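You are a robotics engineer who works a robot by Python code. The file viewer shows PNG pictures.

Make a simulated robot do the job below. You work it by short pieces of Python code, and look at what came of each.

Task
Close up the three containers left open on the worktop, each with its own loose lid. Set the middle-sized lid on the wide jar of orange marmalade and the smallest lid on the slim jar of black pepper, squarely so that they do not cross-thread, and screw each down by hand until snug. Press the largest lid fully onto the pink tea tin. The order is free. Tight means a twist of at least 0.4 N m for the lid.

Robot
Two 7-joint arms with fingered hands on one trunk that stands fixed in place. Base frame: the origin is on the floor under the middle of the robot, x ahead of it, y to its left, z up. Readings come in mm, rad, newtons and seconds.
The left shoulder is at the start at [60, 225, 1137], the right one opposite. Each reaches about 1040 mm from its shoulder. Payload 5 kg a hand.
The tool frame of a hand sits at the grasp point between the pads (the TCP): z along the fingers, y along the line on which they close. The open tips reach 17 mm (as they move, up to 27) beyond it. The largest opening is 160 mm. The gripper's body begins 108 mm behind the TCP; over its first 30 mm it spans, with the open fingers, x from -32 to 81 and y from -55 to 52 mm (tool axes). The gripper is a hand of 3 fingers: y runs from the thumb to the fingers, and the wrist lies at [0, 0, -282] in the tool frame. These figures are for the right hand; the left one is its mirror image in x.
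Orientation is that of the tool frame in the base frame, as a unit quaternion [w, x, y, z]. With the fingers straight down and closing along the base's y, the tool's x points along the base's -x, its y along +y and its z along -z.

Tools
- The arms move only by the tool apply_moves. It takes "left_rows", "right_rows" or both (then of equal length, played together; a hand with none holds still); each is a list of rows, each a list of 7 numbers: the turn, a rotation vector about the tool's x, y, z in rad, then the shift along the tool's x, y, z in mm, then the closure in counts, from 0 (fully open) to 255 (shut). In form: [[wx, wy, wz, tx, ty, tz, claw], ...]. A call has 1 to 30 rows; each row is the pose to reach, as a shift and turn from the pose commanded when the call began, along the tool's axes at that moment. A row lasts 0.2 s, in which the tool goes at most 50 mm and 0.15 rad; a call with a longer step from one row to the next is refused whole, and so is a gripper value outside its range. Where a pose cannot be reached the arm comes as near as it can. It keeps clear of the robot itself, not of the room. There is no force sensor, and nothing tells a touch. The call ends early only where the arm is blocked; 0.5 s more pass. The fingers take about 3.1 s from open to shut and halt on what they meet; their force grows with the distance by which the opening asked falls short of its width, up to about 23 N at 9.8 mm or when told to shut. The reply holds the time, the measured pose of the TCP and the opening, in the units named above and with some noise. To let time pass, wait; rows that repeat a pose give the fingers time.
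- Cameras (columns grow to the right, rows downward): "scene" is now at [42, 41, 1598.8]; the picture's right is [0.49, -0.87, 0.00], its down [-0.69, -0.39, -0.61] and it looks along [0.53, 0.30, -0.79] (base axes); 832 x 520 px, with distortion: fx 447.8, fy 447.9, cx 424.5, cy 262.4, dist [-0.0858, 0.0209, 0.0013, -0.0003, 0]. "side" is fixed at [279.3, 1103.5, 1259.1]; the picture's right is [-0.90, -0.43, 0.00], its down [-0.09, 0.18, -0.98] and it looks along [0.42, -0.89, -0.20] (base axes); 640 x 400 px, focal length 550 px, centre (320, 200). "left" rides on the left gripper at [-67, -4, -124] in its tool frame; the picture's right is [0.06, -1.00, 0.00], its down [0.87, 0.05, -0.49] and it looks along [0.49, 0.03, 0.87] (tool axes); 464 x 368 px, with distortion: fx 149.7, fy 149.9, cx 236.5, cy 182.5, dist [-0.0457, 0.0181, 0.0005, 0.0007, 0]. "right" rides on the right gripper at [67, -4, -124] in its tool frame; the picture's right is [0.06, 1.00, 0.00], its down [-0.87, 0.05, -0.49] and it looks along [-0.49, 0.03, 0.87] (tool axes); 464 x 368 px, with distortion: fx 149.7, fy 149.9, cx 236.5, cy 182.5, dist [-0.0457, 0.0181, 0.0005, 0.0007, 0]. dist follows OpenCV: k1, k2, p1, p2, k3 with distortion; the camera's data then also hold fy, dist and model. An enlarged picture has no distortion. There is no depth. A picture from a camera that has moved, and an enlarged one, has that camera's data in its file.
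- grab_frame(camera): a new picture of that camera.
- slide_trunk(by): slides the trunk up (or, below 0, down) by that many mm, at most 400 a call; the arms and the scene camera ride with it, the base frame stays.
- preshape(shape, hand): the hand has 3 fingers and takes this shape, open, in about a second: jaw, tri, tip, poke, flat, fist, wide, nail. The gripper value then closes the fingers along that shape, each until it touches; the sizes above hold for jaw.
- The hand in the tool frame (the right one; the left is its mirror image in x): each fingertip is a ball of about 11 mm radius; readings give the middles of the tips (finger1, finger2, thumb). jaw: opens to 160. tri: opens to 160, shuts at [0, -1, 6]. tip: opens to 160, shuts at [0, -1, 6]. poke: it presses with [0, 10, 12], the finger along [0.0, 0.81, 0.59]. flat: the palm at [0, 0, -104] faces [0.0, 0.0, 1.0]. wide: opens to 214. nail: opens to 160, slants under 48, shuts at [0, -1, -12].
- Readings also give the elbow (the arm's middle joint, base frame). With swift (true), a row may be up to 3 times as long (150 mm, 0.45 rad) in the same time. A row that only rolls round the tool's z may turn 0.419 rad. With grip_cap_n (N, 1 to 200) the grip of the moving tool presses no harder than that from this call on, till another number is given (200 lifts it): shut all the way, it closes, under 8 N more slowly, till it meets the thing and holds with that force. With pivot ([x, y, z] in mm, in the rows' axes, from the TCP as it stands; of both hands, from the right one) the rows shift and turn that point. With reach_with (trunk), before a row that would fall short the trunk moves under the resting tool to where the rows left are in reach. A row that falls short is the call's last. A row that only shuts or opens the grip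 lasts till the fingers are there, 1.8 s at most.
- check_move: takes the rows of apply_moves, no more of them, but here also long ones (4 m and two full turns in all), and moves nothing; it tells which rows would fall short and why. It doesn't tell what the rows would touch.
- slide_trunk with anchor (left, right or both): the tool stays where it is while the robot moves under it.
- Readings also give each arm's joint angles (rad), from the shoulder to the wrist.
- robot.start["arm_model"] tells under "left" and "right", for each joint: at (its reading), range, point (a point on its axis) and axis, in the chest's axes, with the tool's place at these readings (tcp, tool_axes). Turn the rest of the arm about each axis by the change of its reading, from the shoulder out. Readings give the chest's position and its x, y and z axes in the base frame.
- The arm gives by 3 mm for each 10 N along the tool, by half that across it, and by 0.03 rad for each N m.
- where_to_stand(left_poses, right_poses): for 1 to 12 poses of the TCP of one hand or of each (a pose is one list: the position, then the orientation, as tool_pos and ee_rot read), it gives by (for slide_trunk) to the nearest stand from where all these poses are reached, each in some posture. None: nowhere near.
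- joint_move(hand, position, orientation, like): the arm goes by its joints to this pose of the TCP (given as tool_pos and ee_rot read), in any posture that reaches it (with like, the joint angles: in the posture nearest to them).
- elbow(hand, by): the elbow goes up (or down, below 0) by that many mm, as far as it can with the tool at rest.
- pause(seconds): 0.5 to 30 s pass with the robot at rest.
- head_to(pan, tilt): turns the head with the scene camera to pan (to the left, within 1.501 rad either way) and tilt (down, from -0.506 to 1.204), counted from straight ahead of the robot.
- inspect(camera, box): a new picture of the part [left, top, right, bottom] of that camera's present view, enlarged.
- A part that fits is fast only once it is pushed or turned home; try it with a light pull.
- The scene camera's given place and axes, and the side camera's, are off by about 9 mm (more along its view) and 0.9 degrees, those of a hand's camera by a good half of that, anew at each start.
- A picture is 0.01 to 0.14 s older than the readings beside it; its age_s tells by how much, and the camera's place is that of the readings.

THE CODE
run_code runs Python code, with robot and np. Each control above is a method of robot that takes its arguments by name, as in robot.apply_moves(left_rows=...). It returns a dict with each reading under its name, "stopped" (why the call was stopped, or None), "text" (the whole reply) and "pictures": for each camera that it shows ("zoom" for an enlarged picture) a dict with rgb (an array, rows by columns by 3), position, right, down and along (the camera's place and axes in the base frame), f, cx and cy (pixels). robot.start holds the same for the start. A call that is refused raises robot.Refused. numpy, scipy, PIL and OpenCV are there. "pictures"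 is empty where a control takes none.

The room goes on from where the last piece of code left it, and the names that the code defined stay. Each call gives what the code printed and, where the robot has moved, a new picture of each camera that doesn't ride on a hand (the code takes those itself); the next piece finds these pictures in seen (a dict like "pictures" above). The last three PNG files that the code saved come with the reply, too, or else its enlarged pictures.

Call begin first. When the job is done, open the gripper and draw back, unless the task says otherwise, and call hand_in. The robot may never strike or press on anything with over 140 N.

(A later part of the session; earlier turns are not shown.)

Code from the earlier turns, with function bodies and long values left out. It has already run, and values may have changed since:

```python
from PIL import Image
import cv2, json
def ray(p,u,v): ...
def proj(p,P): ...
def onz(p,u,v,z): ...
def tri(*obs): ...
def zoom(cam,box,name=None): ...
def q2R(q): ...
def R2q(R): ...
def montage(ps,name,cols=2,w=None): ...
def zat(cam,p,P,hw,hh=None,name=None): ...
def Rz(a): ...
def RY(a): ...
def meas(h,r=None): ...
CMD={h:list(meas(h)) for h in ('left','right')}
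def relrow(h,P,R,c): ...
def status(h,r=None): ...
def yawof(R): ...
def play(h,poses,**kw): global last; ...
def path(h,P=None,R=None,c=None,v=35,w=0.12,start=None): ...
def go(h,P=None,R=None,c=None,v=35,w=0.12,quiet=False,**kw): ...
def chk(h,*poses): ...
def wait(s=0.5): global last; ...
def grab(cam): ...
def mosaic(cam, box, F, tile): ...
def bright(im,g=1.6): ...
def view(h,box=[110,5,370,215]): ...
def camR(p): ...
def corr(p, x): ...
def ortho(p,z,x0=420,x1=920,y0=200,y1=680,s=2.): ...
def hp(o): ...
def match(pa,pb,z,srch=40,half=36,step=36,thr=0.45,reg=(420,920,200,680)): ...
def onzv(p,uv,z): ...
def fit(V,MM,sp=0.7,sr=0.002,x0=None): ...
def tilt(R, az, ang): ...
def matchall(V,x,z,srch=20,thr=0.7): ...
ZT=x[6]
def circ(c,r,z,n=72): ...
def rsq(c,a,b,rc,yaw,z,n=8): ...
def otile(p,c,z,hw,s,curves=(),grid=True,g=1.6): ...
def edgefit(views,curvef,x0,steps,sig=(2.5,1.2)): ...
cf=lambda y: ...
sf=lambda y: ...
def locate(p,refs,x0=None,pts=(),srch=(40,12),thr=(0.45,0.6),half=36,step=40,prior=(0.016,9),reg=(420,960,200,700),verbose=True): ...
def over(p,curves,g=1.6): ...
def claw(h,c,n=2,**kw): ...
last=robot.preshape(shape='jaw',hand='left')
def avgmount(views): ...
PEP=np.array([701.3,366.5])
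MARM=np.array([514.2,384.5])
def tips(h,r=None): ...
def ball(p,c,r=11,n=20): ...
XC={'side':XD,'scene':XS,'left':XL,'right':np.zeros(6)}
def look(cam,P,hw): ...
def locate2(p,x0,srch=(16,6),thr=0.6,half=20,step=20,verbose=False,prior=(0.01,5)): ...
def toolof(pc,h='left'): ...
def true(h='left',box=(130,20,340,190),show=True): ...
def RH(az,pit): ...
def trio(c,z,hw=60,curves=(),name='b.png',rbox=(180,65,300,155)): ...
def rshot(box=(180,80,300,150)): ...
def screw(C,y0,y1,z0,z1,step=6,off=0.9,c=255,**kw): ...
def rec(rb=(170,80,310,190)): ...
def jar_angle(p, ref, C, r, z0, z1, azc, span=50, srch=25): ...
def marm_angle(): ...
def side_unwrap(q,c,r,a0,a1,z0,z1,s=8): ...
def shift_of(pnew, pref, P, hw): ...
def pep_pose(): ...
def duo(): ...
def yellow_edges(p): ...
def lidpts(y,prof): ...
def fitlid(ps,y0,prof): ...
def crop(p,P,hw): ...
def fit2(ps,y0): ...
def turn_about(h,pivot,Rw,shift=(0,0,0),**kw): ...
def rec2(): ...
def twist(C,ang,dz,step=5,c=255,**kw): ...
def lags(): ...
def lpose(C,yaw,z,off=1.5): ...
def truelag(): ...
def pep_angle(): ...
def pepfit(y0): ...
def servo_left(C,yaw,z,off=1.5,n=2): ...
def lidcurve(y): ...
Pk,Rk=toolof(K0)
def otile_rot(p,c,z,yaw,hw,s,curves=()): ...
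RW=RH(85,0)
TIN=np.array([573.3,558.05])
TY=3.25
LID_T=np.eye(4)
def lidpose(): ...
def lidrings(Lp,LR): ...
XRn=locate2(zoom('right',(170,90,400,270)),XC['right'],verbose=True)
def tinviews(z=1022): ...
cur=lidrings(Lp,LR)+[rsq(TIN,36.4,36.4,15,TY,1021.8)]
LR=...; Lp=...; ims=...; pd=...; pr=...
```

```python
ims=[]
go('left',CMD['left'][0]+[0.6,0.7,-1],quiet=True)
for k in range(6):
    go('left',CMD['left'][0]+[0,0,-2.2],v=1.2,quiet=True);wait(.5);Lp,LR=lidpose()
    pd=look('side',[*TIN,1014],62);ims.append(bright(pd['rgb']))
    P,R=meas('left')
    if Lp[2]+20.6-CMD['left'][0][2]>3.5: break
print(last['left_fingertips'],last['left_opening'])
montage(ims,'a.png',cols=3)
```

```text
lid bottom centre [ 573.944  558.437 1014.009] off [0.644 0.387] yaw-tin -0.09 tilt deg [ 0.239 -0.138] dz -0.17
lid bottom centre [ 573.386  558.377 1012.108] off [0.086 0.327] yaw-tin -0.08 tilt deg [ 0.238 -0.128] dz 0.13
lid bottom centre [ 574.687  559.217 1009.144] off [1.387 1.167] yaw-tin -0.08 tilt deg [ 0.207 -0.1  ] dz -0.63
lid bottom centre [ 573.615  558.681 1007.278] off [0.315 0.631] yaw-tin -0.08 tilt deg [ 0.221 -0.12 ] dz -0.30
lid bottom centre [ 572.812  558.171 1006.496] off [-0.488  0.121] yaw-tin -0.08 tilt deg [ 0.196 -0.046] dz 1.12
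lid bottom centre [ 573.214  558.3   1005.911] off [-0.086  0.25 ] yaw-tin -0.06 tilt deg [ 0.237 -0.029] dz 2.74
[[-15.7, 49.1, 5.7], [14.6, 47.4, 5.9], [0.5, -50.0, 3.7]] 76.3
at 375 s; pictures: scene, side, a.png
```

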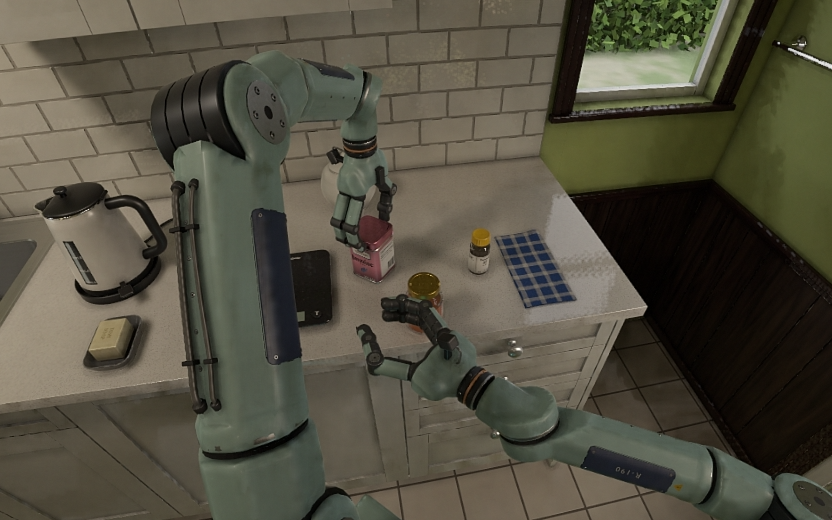

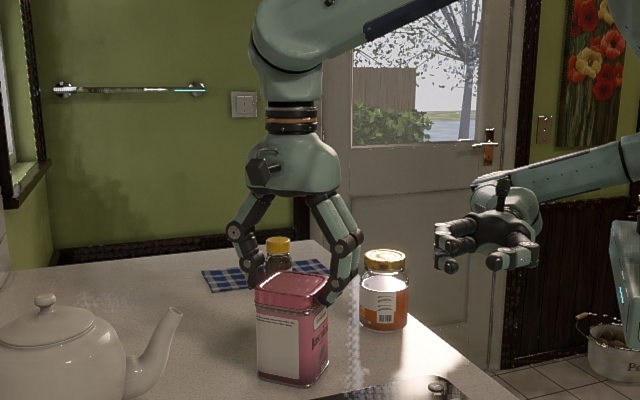

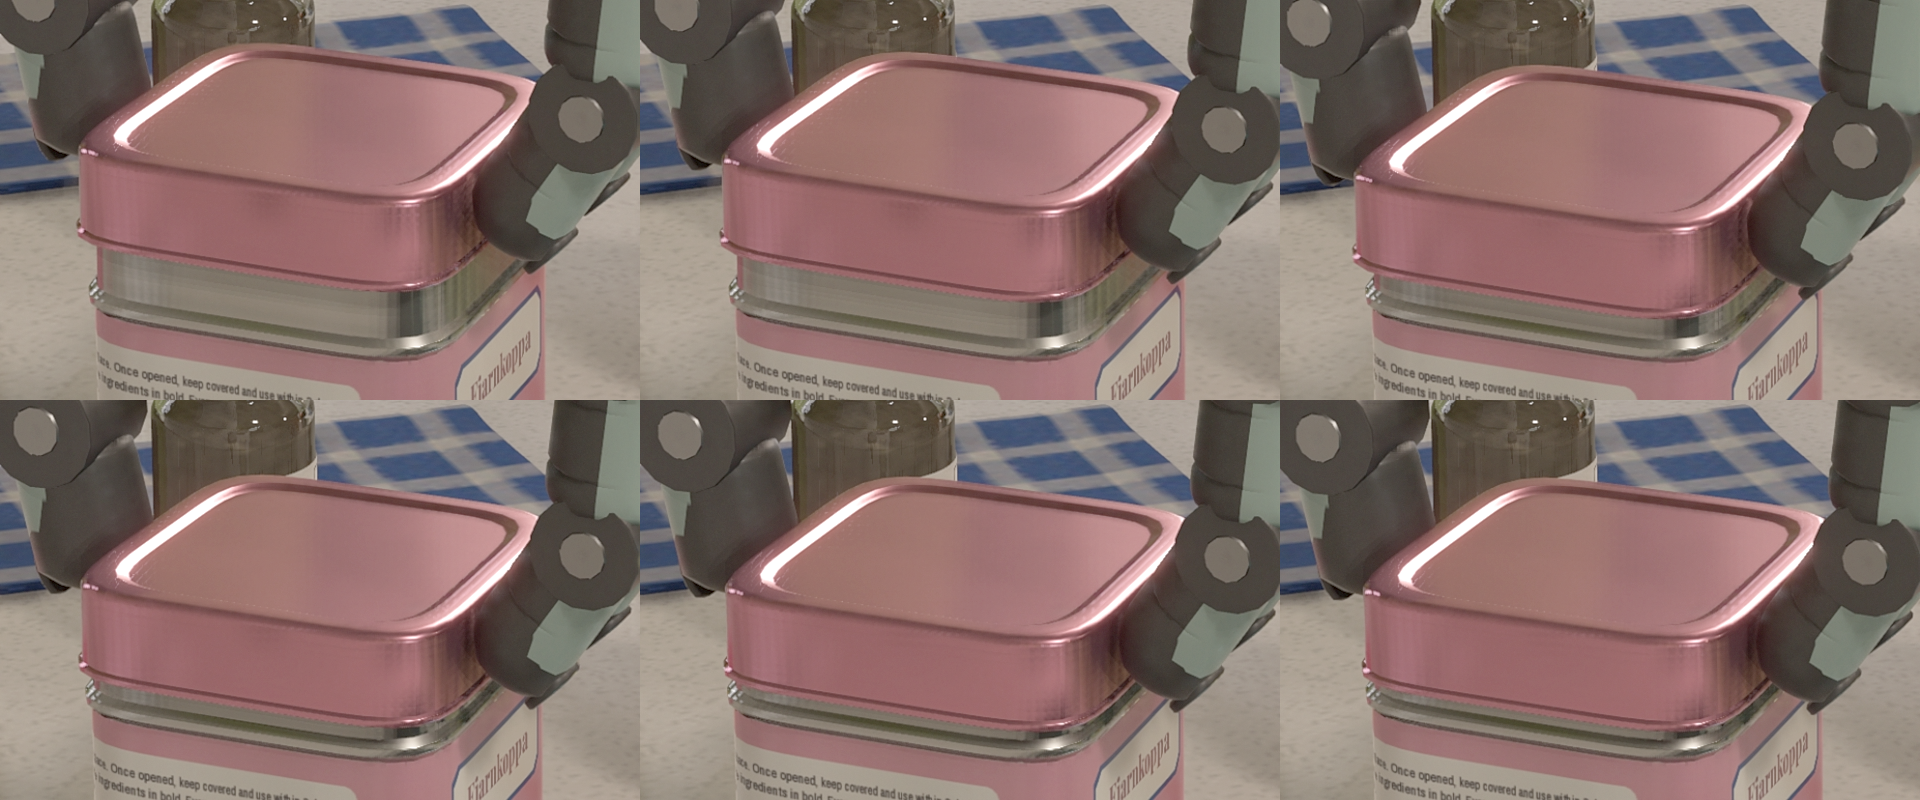

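```python
def gapview():
    p=corr(zoom('side',(250,280,340,336)),XC['side'])
    # rectify the tin's +y face
    a=np.arange(-42,42,0.125);zz_=np.arange(1028,996,-0.125);A,Z=np.meshgrid(a,zz_)
    Q=np.c_[-A.ravel(),np.full(A.size,37.6)]@Rz(TY)[:2,:2].T+TIN
    uv=proj(p,np.c_[Q,Z.ravel()]).astype(np.float32)
    im=bright(cv2.remap(p['rgb'],uv[:,0].reshape(A.shape),uv[:,1].reshape(A.shape),cv2.INTER_CUBIC)).copy()
    for h in range(997,1028):
        y_=int((1028-h)*8);L=14 if h%5==0 else 6
        for x_ in (150,330,510): cv2.line(im,(x_,y_),(x_+L,y_),(0,0,255),1)
        if h%5==0: cv2.putText(im,str(h),(166,y_+4),0,0.4,(0,255,0),1)
    return im
claw('left',255,n=2,grip_cap_n=200);wait(.5);Lp,LR=lidpose();ims=[gapview()]
for k in range(3):
    go('left',CMD['left'][0]+[0,0,-1.8],v=1.0,quiet=True);wait(.5);Lp,LR=lidpose();ims.append(gapview())
print(last['left_fingertips'],last['left_opening'])
montage(ims,'a.png',cols=2)
```

```text
lid bottom centre [ 573.428  558.359 1005.997] off [0.128 0.309] yaw-tin -0.08 tilt deg [ 0.283 -0.274] dz 2.82
lid bottom centre [ 573.491  558.318 1005.789] off [0.191 0.268] yaw-tin -0.07 tilt deg [ 0.33  -0.311] dz 4.41
lid bottom centre [ 573.514  558.309 1005.658] off [0.214 0.259] yaw-tin -0.07 tilt deg [ 0.354 -0.328] dz 6.08
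lid bottom centre [ 574.08  558.18 1005.64] off [0.78 0.13] yaw-tin -0.08 tilt deg [ 0.397 -0.399] dz 7.86
[[-15.4, 48.5, 6.1], [14.6, 47.4, 5.9], [0.0, -50.1, 4.6]] 75.1
at 380 s; pictures: scene, side, a.png
```

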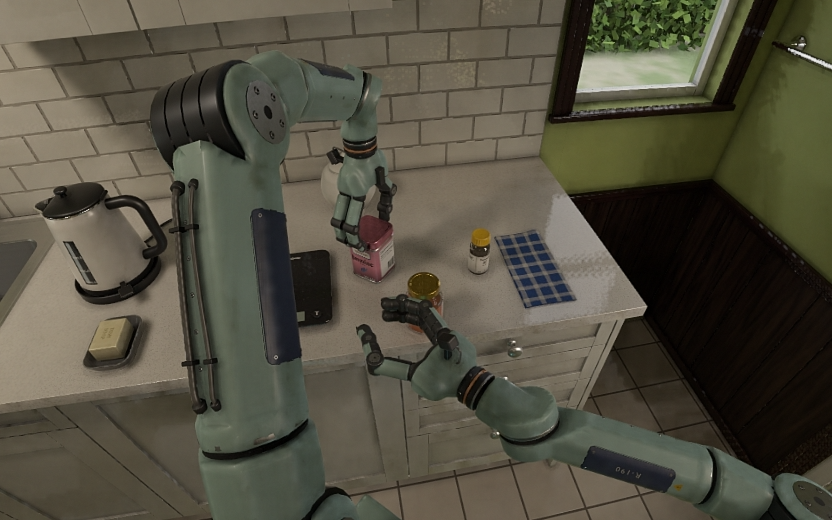

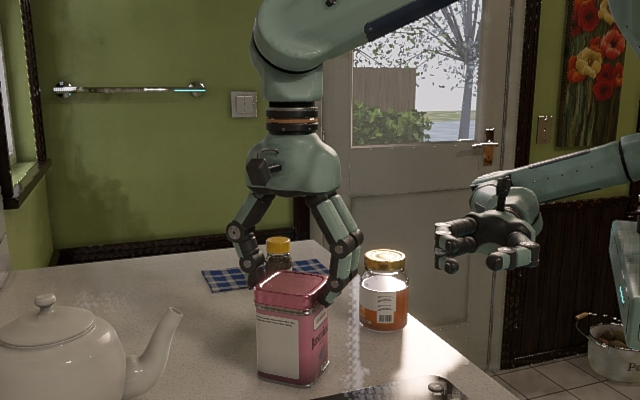

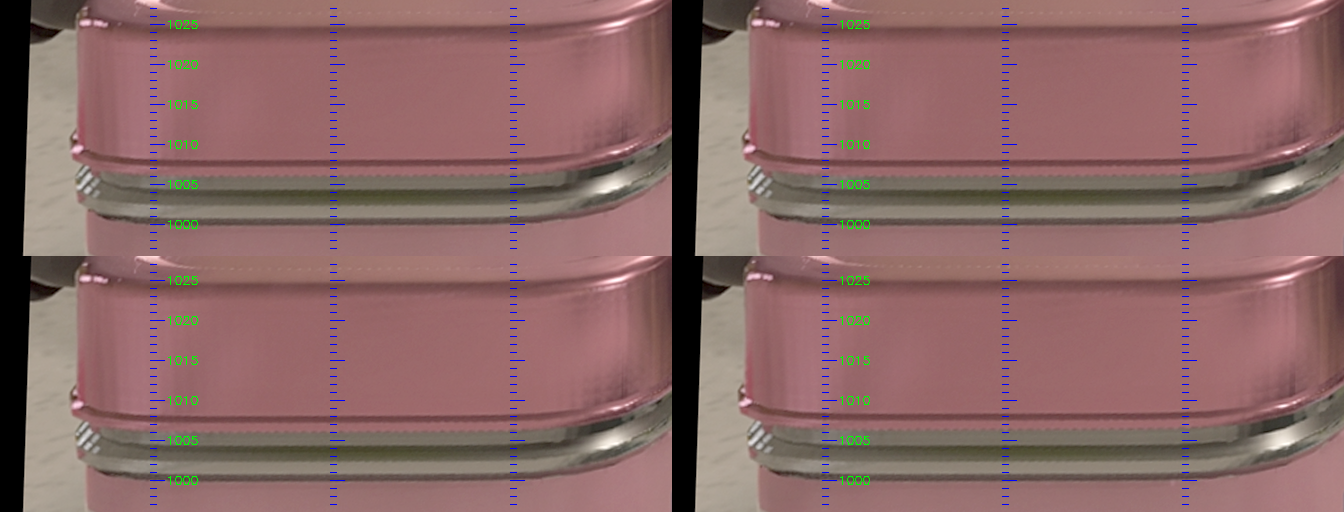

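```python
zp=CMD['left'][0][2]
go('left',CMD['left'][0]+[0,0,8.5],v=1.5,quiet=True);wait(.5);Lp,LR=lidpose();ims=[gapview()];z_rest=CMD['left'][0][2]
b0=look('side',[*TIN,965],110)
go('left',CMD['left'][0]+[0,0,5],v=1.0,quiet=True);wait(1);Lp,LR=lidpose();ims.append(gapview())
b1=look('side',[*TIN,965],110)
montage(ims+[bright(b0['rgb']),bright(b1['rgb'])],'a.png',cols=2)
```

```text
lid bottom centre [ 573.148  558.235 1006.549] off [-0.152  0.185] yaw-tin -0.10 tilt deg [ 0.259 -0.223] dz 0.27
lid bottom centre [ 573.388  558.762 1009.952] off [0.088 0.712] yaw-tin -0.09 tilt deg [ 0.222 -0.105] dz -1.32
at 384 s; pictures: scene, side, a.png
```

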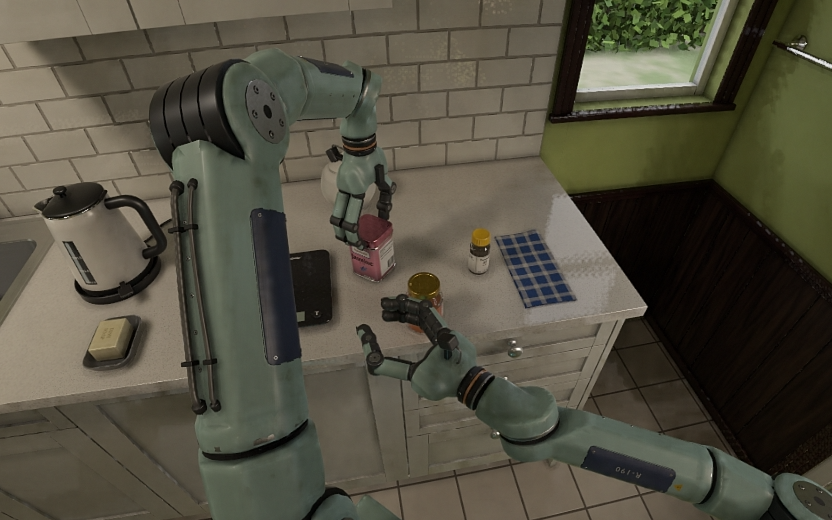

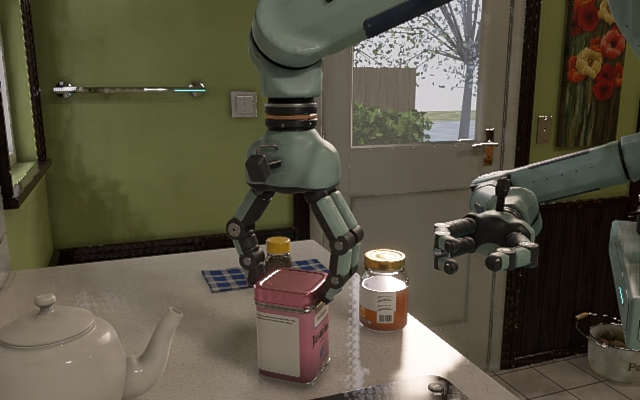

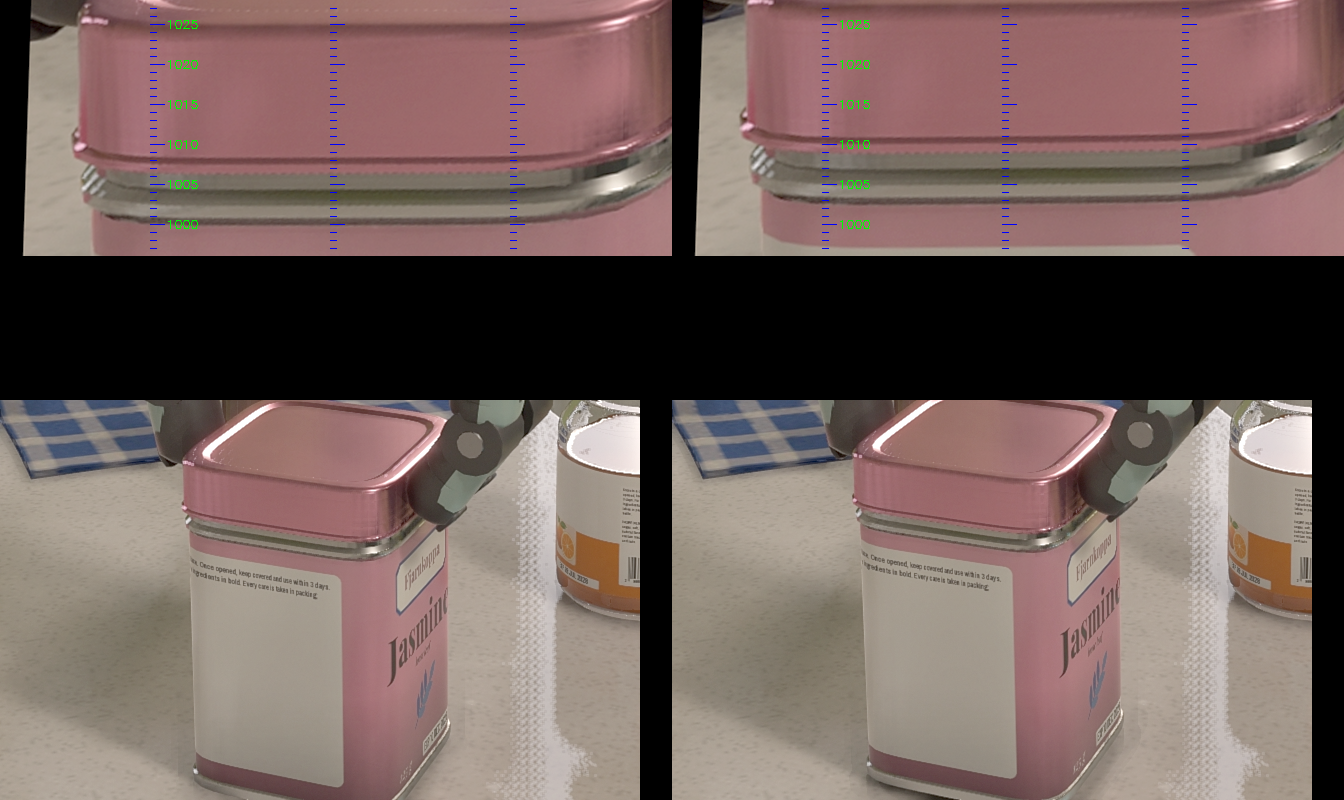

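```python
go('left',[*CMD['left'][0][:2],z_rest-0.5],v=1.0,quiet=True);wait(.5);Lp,LR=lidpose()
claw('left',255,n=1,grip_cap_n=4);wait(.5);claw('left',125,n=2);claw('left',100,n=3)
go('left',[*TIN,1060],v=8)
claw('left',240,n=6,grip_cap_n=200);wait(.5);status('left');print(last['left_fingertips'])
go('left',[*TIN,1047],v=4);wait(.5);P,R,pc=true()
montage([gapview(),bright(look('side',[*TIN,1030],80)['rgb'])],'a.png',cols=2)
```

```text
lid bottom centre [ 573.549  558.447 1006.96 ] off [0.249 0.397] yaw-tin -0.11 tilt deg [ 0.219 -0.204] dz 1.18
left t 390.8 pos [ 572.1  555.5 1059.9] err [-1.2  -2.55 -0.1 ] rot err mrad [ 2.8  0.1 -0.1] yaw 92.6 open 97.1 stop None
left t 394.3 pos [ 572.2  555.5 1059.9] err [-1.1  -2.55 -0.1 ] rot err mrad [ 2.8  0.1 -0.1] yaw 92.6 open 9.0 stop None
[[-15.6, 15.3, 6.3], [15.1, 15.4, 6.6], [-0.2, -16.8, 5.6]]
left t 395.4 pos [ 573.5  557.3 1046.4] err [ 0.2  -0.75 -0.6 ] rot err mrad [ 2.8  0.1 -0.1] yaw 92.6 open 9.0 stop None
true [ 574.59   557.62  1047.026] -cmd [ 1.29  -0.43   0.026] rot mrad [ 2.8 -0.1 -0.9] | camreading-cmd [1.267 0.02  0.336]
at 396 s; pictures: scene, side, a.png
```

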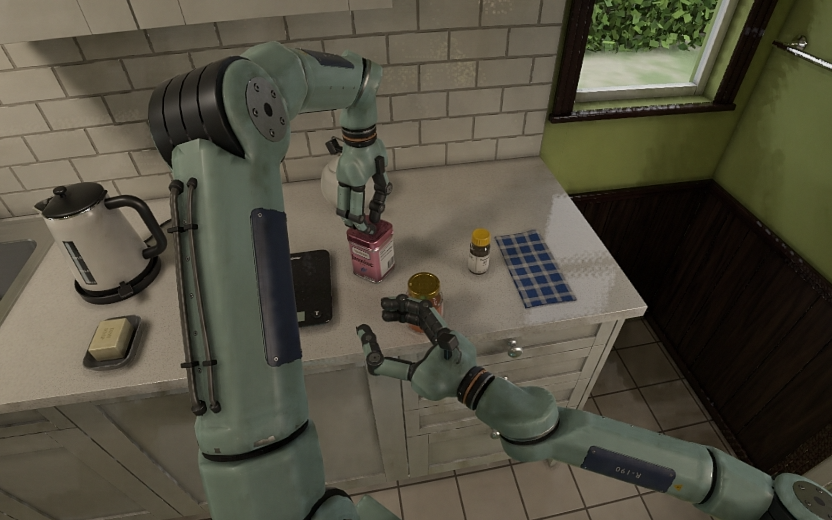

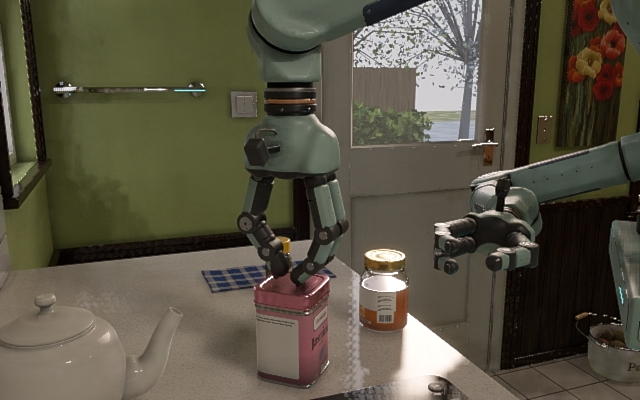

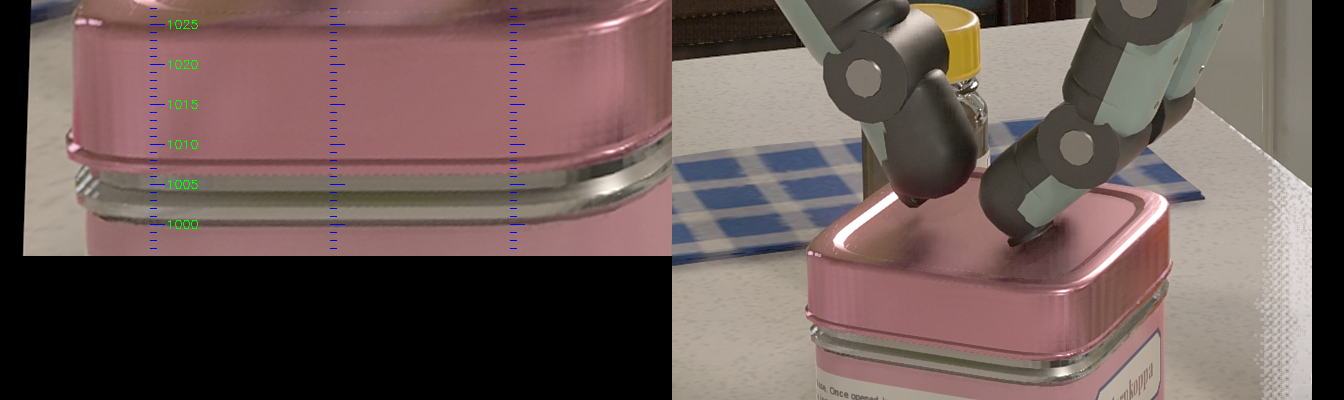

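```python
ims=[]
for zz_ in (1043,1039,1035,1031,1028,1025):
    go('left',[TIN[0]-0.5,TIN[1]+0.3,zz_],v=1.5,quiet=True);wait(.5);P,R,pc=true(show=False)
    F=(P[2]-zz_)/0.3;print(zz_,P,'force about %.0f N'%F,last['left_fingertips'])
    ims.append(gapview())
    if F>45: break
montage(ims,'a.png',cols=2)
```

```text
1043 [ 573.801  557.538 1045.015] force about 7 N [[-15.6, 15.3, 6.3], [15.1, 15.4, 6.6], [-0.2, -16.8, 5.6]]
1039 [ 574.217  557.516 1044.67 ] force about 19 N [[-15.1, 14.8, 6.4], [15.1, 15.4, 6.6], [0.2, -16.5, 4.7]]
1035 [ 574.018  557.478 1044.566] force about 32 N [[-15.1, 14.8, 6.4], [15.1, 15.4, 6.6], [-0.5, -17.2, 4.6]]
1031 [ 574.054  557.513 1044.596] force about 45 N [[-15.1, 14.8, 6.4], [15.1, 15.4, 6.6], [-0.5, -17.0, 4.5]]
at 402 s; pictures: scene, side, a.png
```

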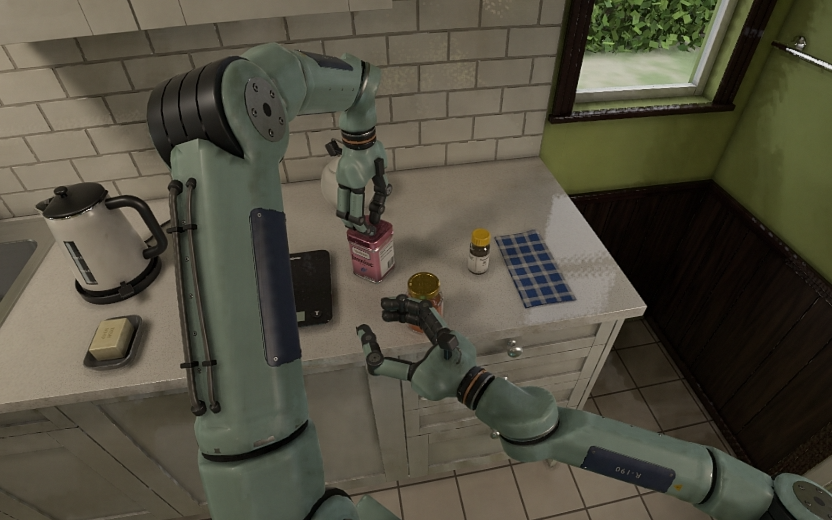

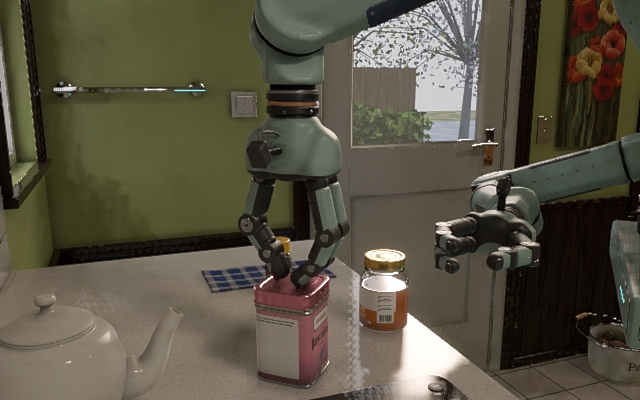

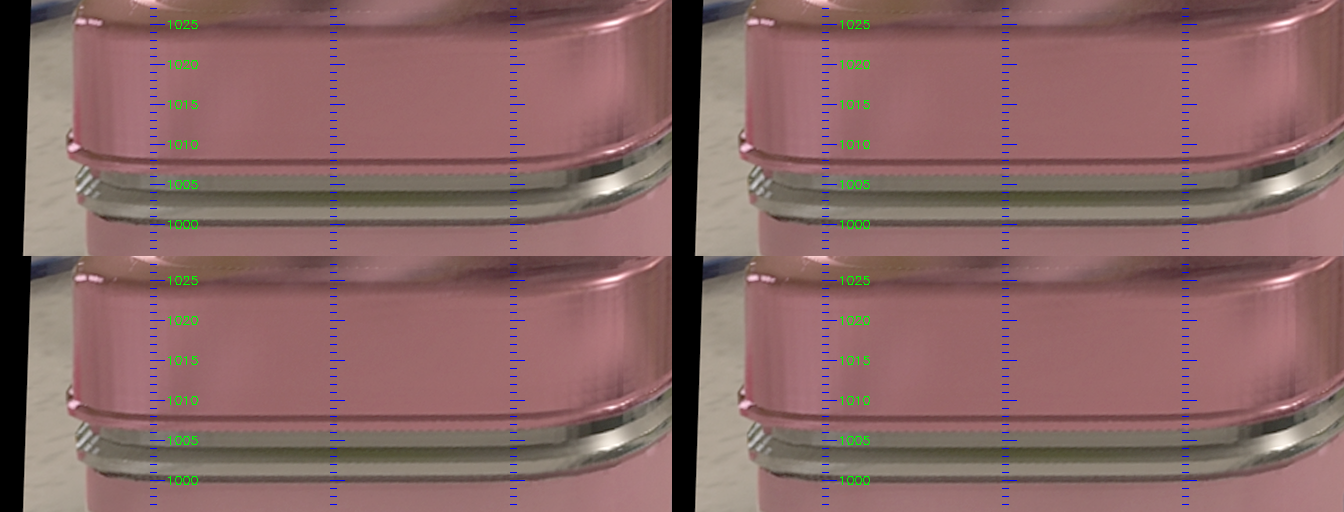

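```python
go('left',[*CMD['left'][0][:2],1048],v=3,quiet=True);go('left',[*TIN,1065],v=8,quiet=True)
go('right',[400,230,1060],RW,v=25);go('right',[470,120,1080],RH(70,3),c=0,v=25)
go('left',[480,510,1090],RY(60),v=20);go('left',[350,500,1200],RY(0),c=0,v=25)
claw('left',0,n=3);claw('right',0,n=3);wait(3);status('left');status('right')
last=robot.head_to(pan=0.6,tilt=0.75)
SCf=mosaic('scene',[320,140,590,360],2000,(144,90));SCf=corr(SCf,locate2(SCf,XC['scene'],verbose=True))
SDf=corr(mosaic('side',[110,225,470,400],2400,(128,80)),XC['side'])
cur=[circ(MARM,35,ZT+6,36),circ(PEP,21,ZT+4,24),rsq(TIN,37,37,15,TY,ZT+2)]
Image.fromarray(over(SCf,cur)).save('a.png');Image.fromarray(bright(SDf['rgb'])).save('b.png')
print('marmalade jar turned',marm_angle())
```

```text
right t 406.5 pos [ 397.7  229.1 1059.2] err [-2.3 -0.9 -0.8] rot err mrad [-0.   0.   1.2] yaw -180.0 open 35.9 stop None
right t 408.2 pos [ 471.9  120.5 1079.6] err [ 1.9  0.5 -0.4] rot err mrad [-0.2 -4.1  0.3] yaw -105.6 open 125.8 stop None
left t 410.0 pos [ 478.6  511.5 1091.6] err [-1.4  1.5  1.6] rot err mrad [ 5.5 -1.5  0. ] yaw 60.0 open 9.1 stop None
left t 412.3 pos [ 348.6  502.6 1199.9] err [-1.4  2.6 -0.1] rot err mrad [-4.  0. -4.] yaw -0.2 open 148.1 stop None
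left t 416.8 pos [ 348.4  502.4 1200. ] err [-1.6  2.4  0. ] rot err mrad [-4.  2. -0.] yaw -0.0 open 160.2 stop None
right t 416.8 pos [ 472.5  122.  1080.7] err [2.5 2.  0.7] rot err mrad [ 3.8 -4.8  0.3] yaw -106.1 open 159.9 stop None
n 1139 res 0.04 [-0.37   0.537 -0.234] [-0.56  -0.339  0.002]
marmalade jar turned (np.float64(-4.5), 0.51)
at 418 s; pictures: scene, side, a.png, b.png
```

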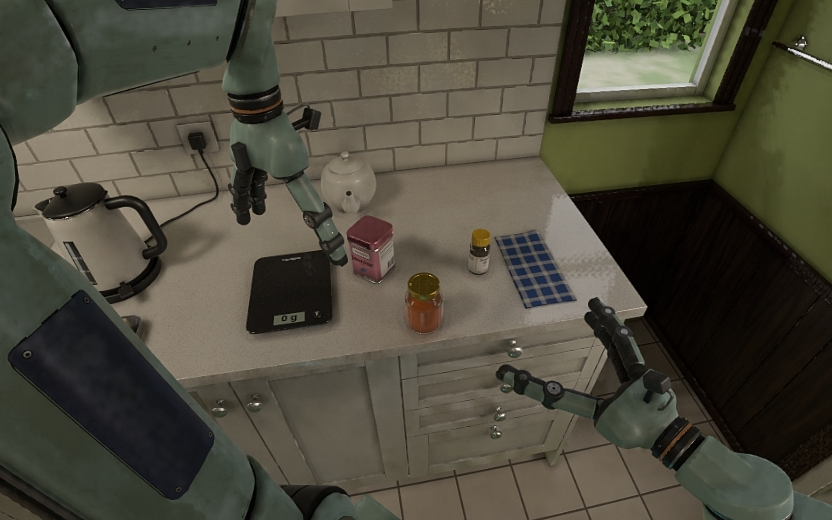

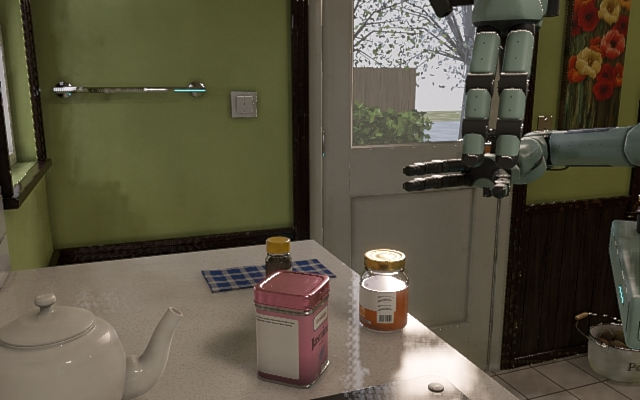

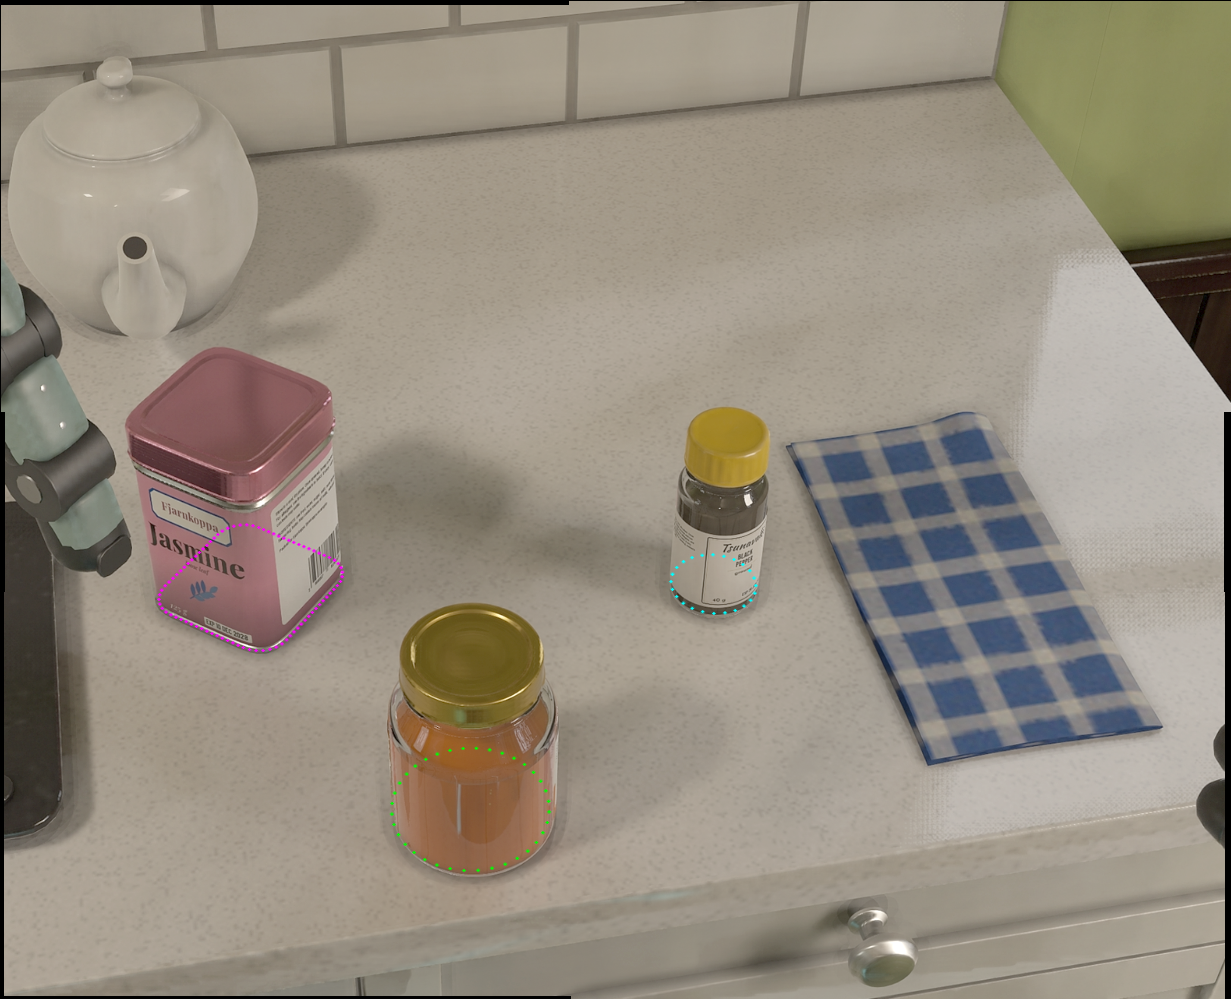

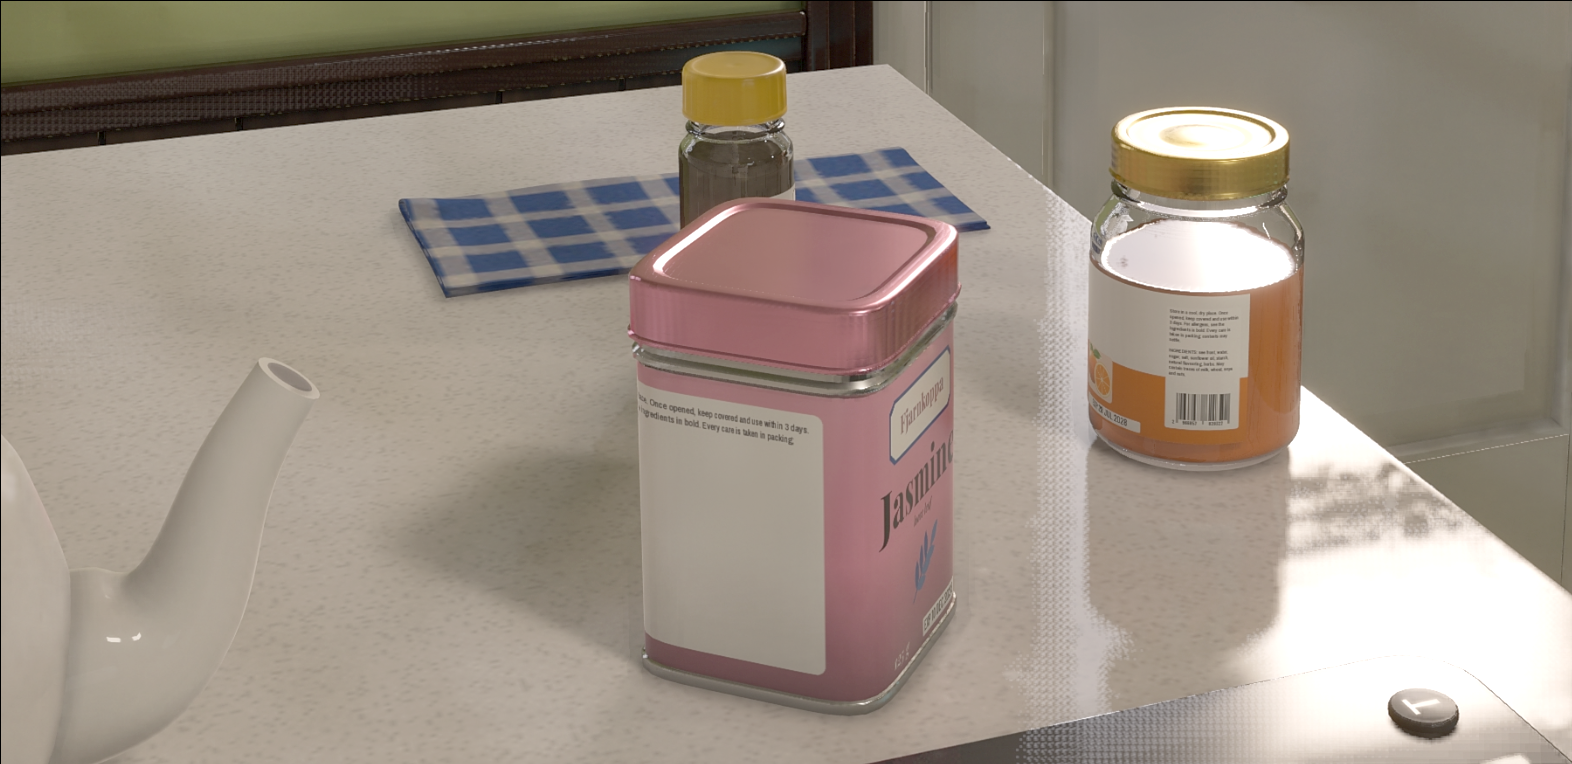

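Request:
hand_in()

```text
Handed in.
```

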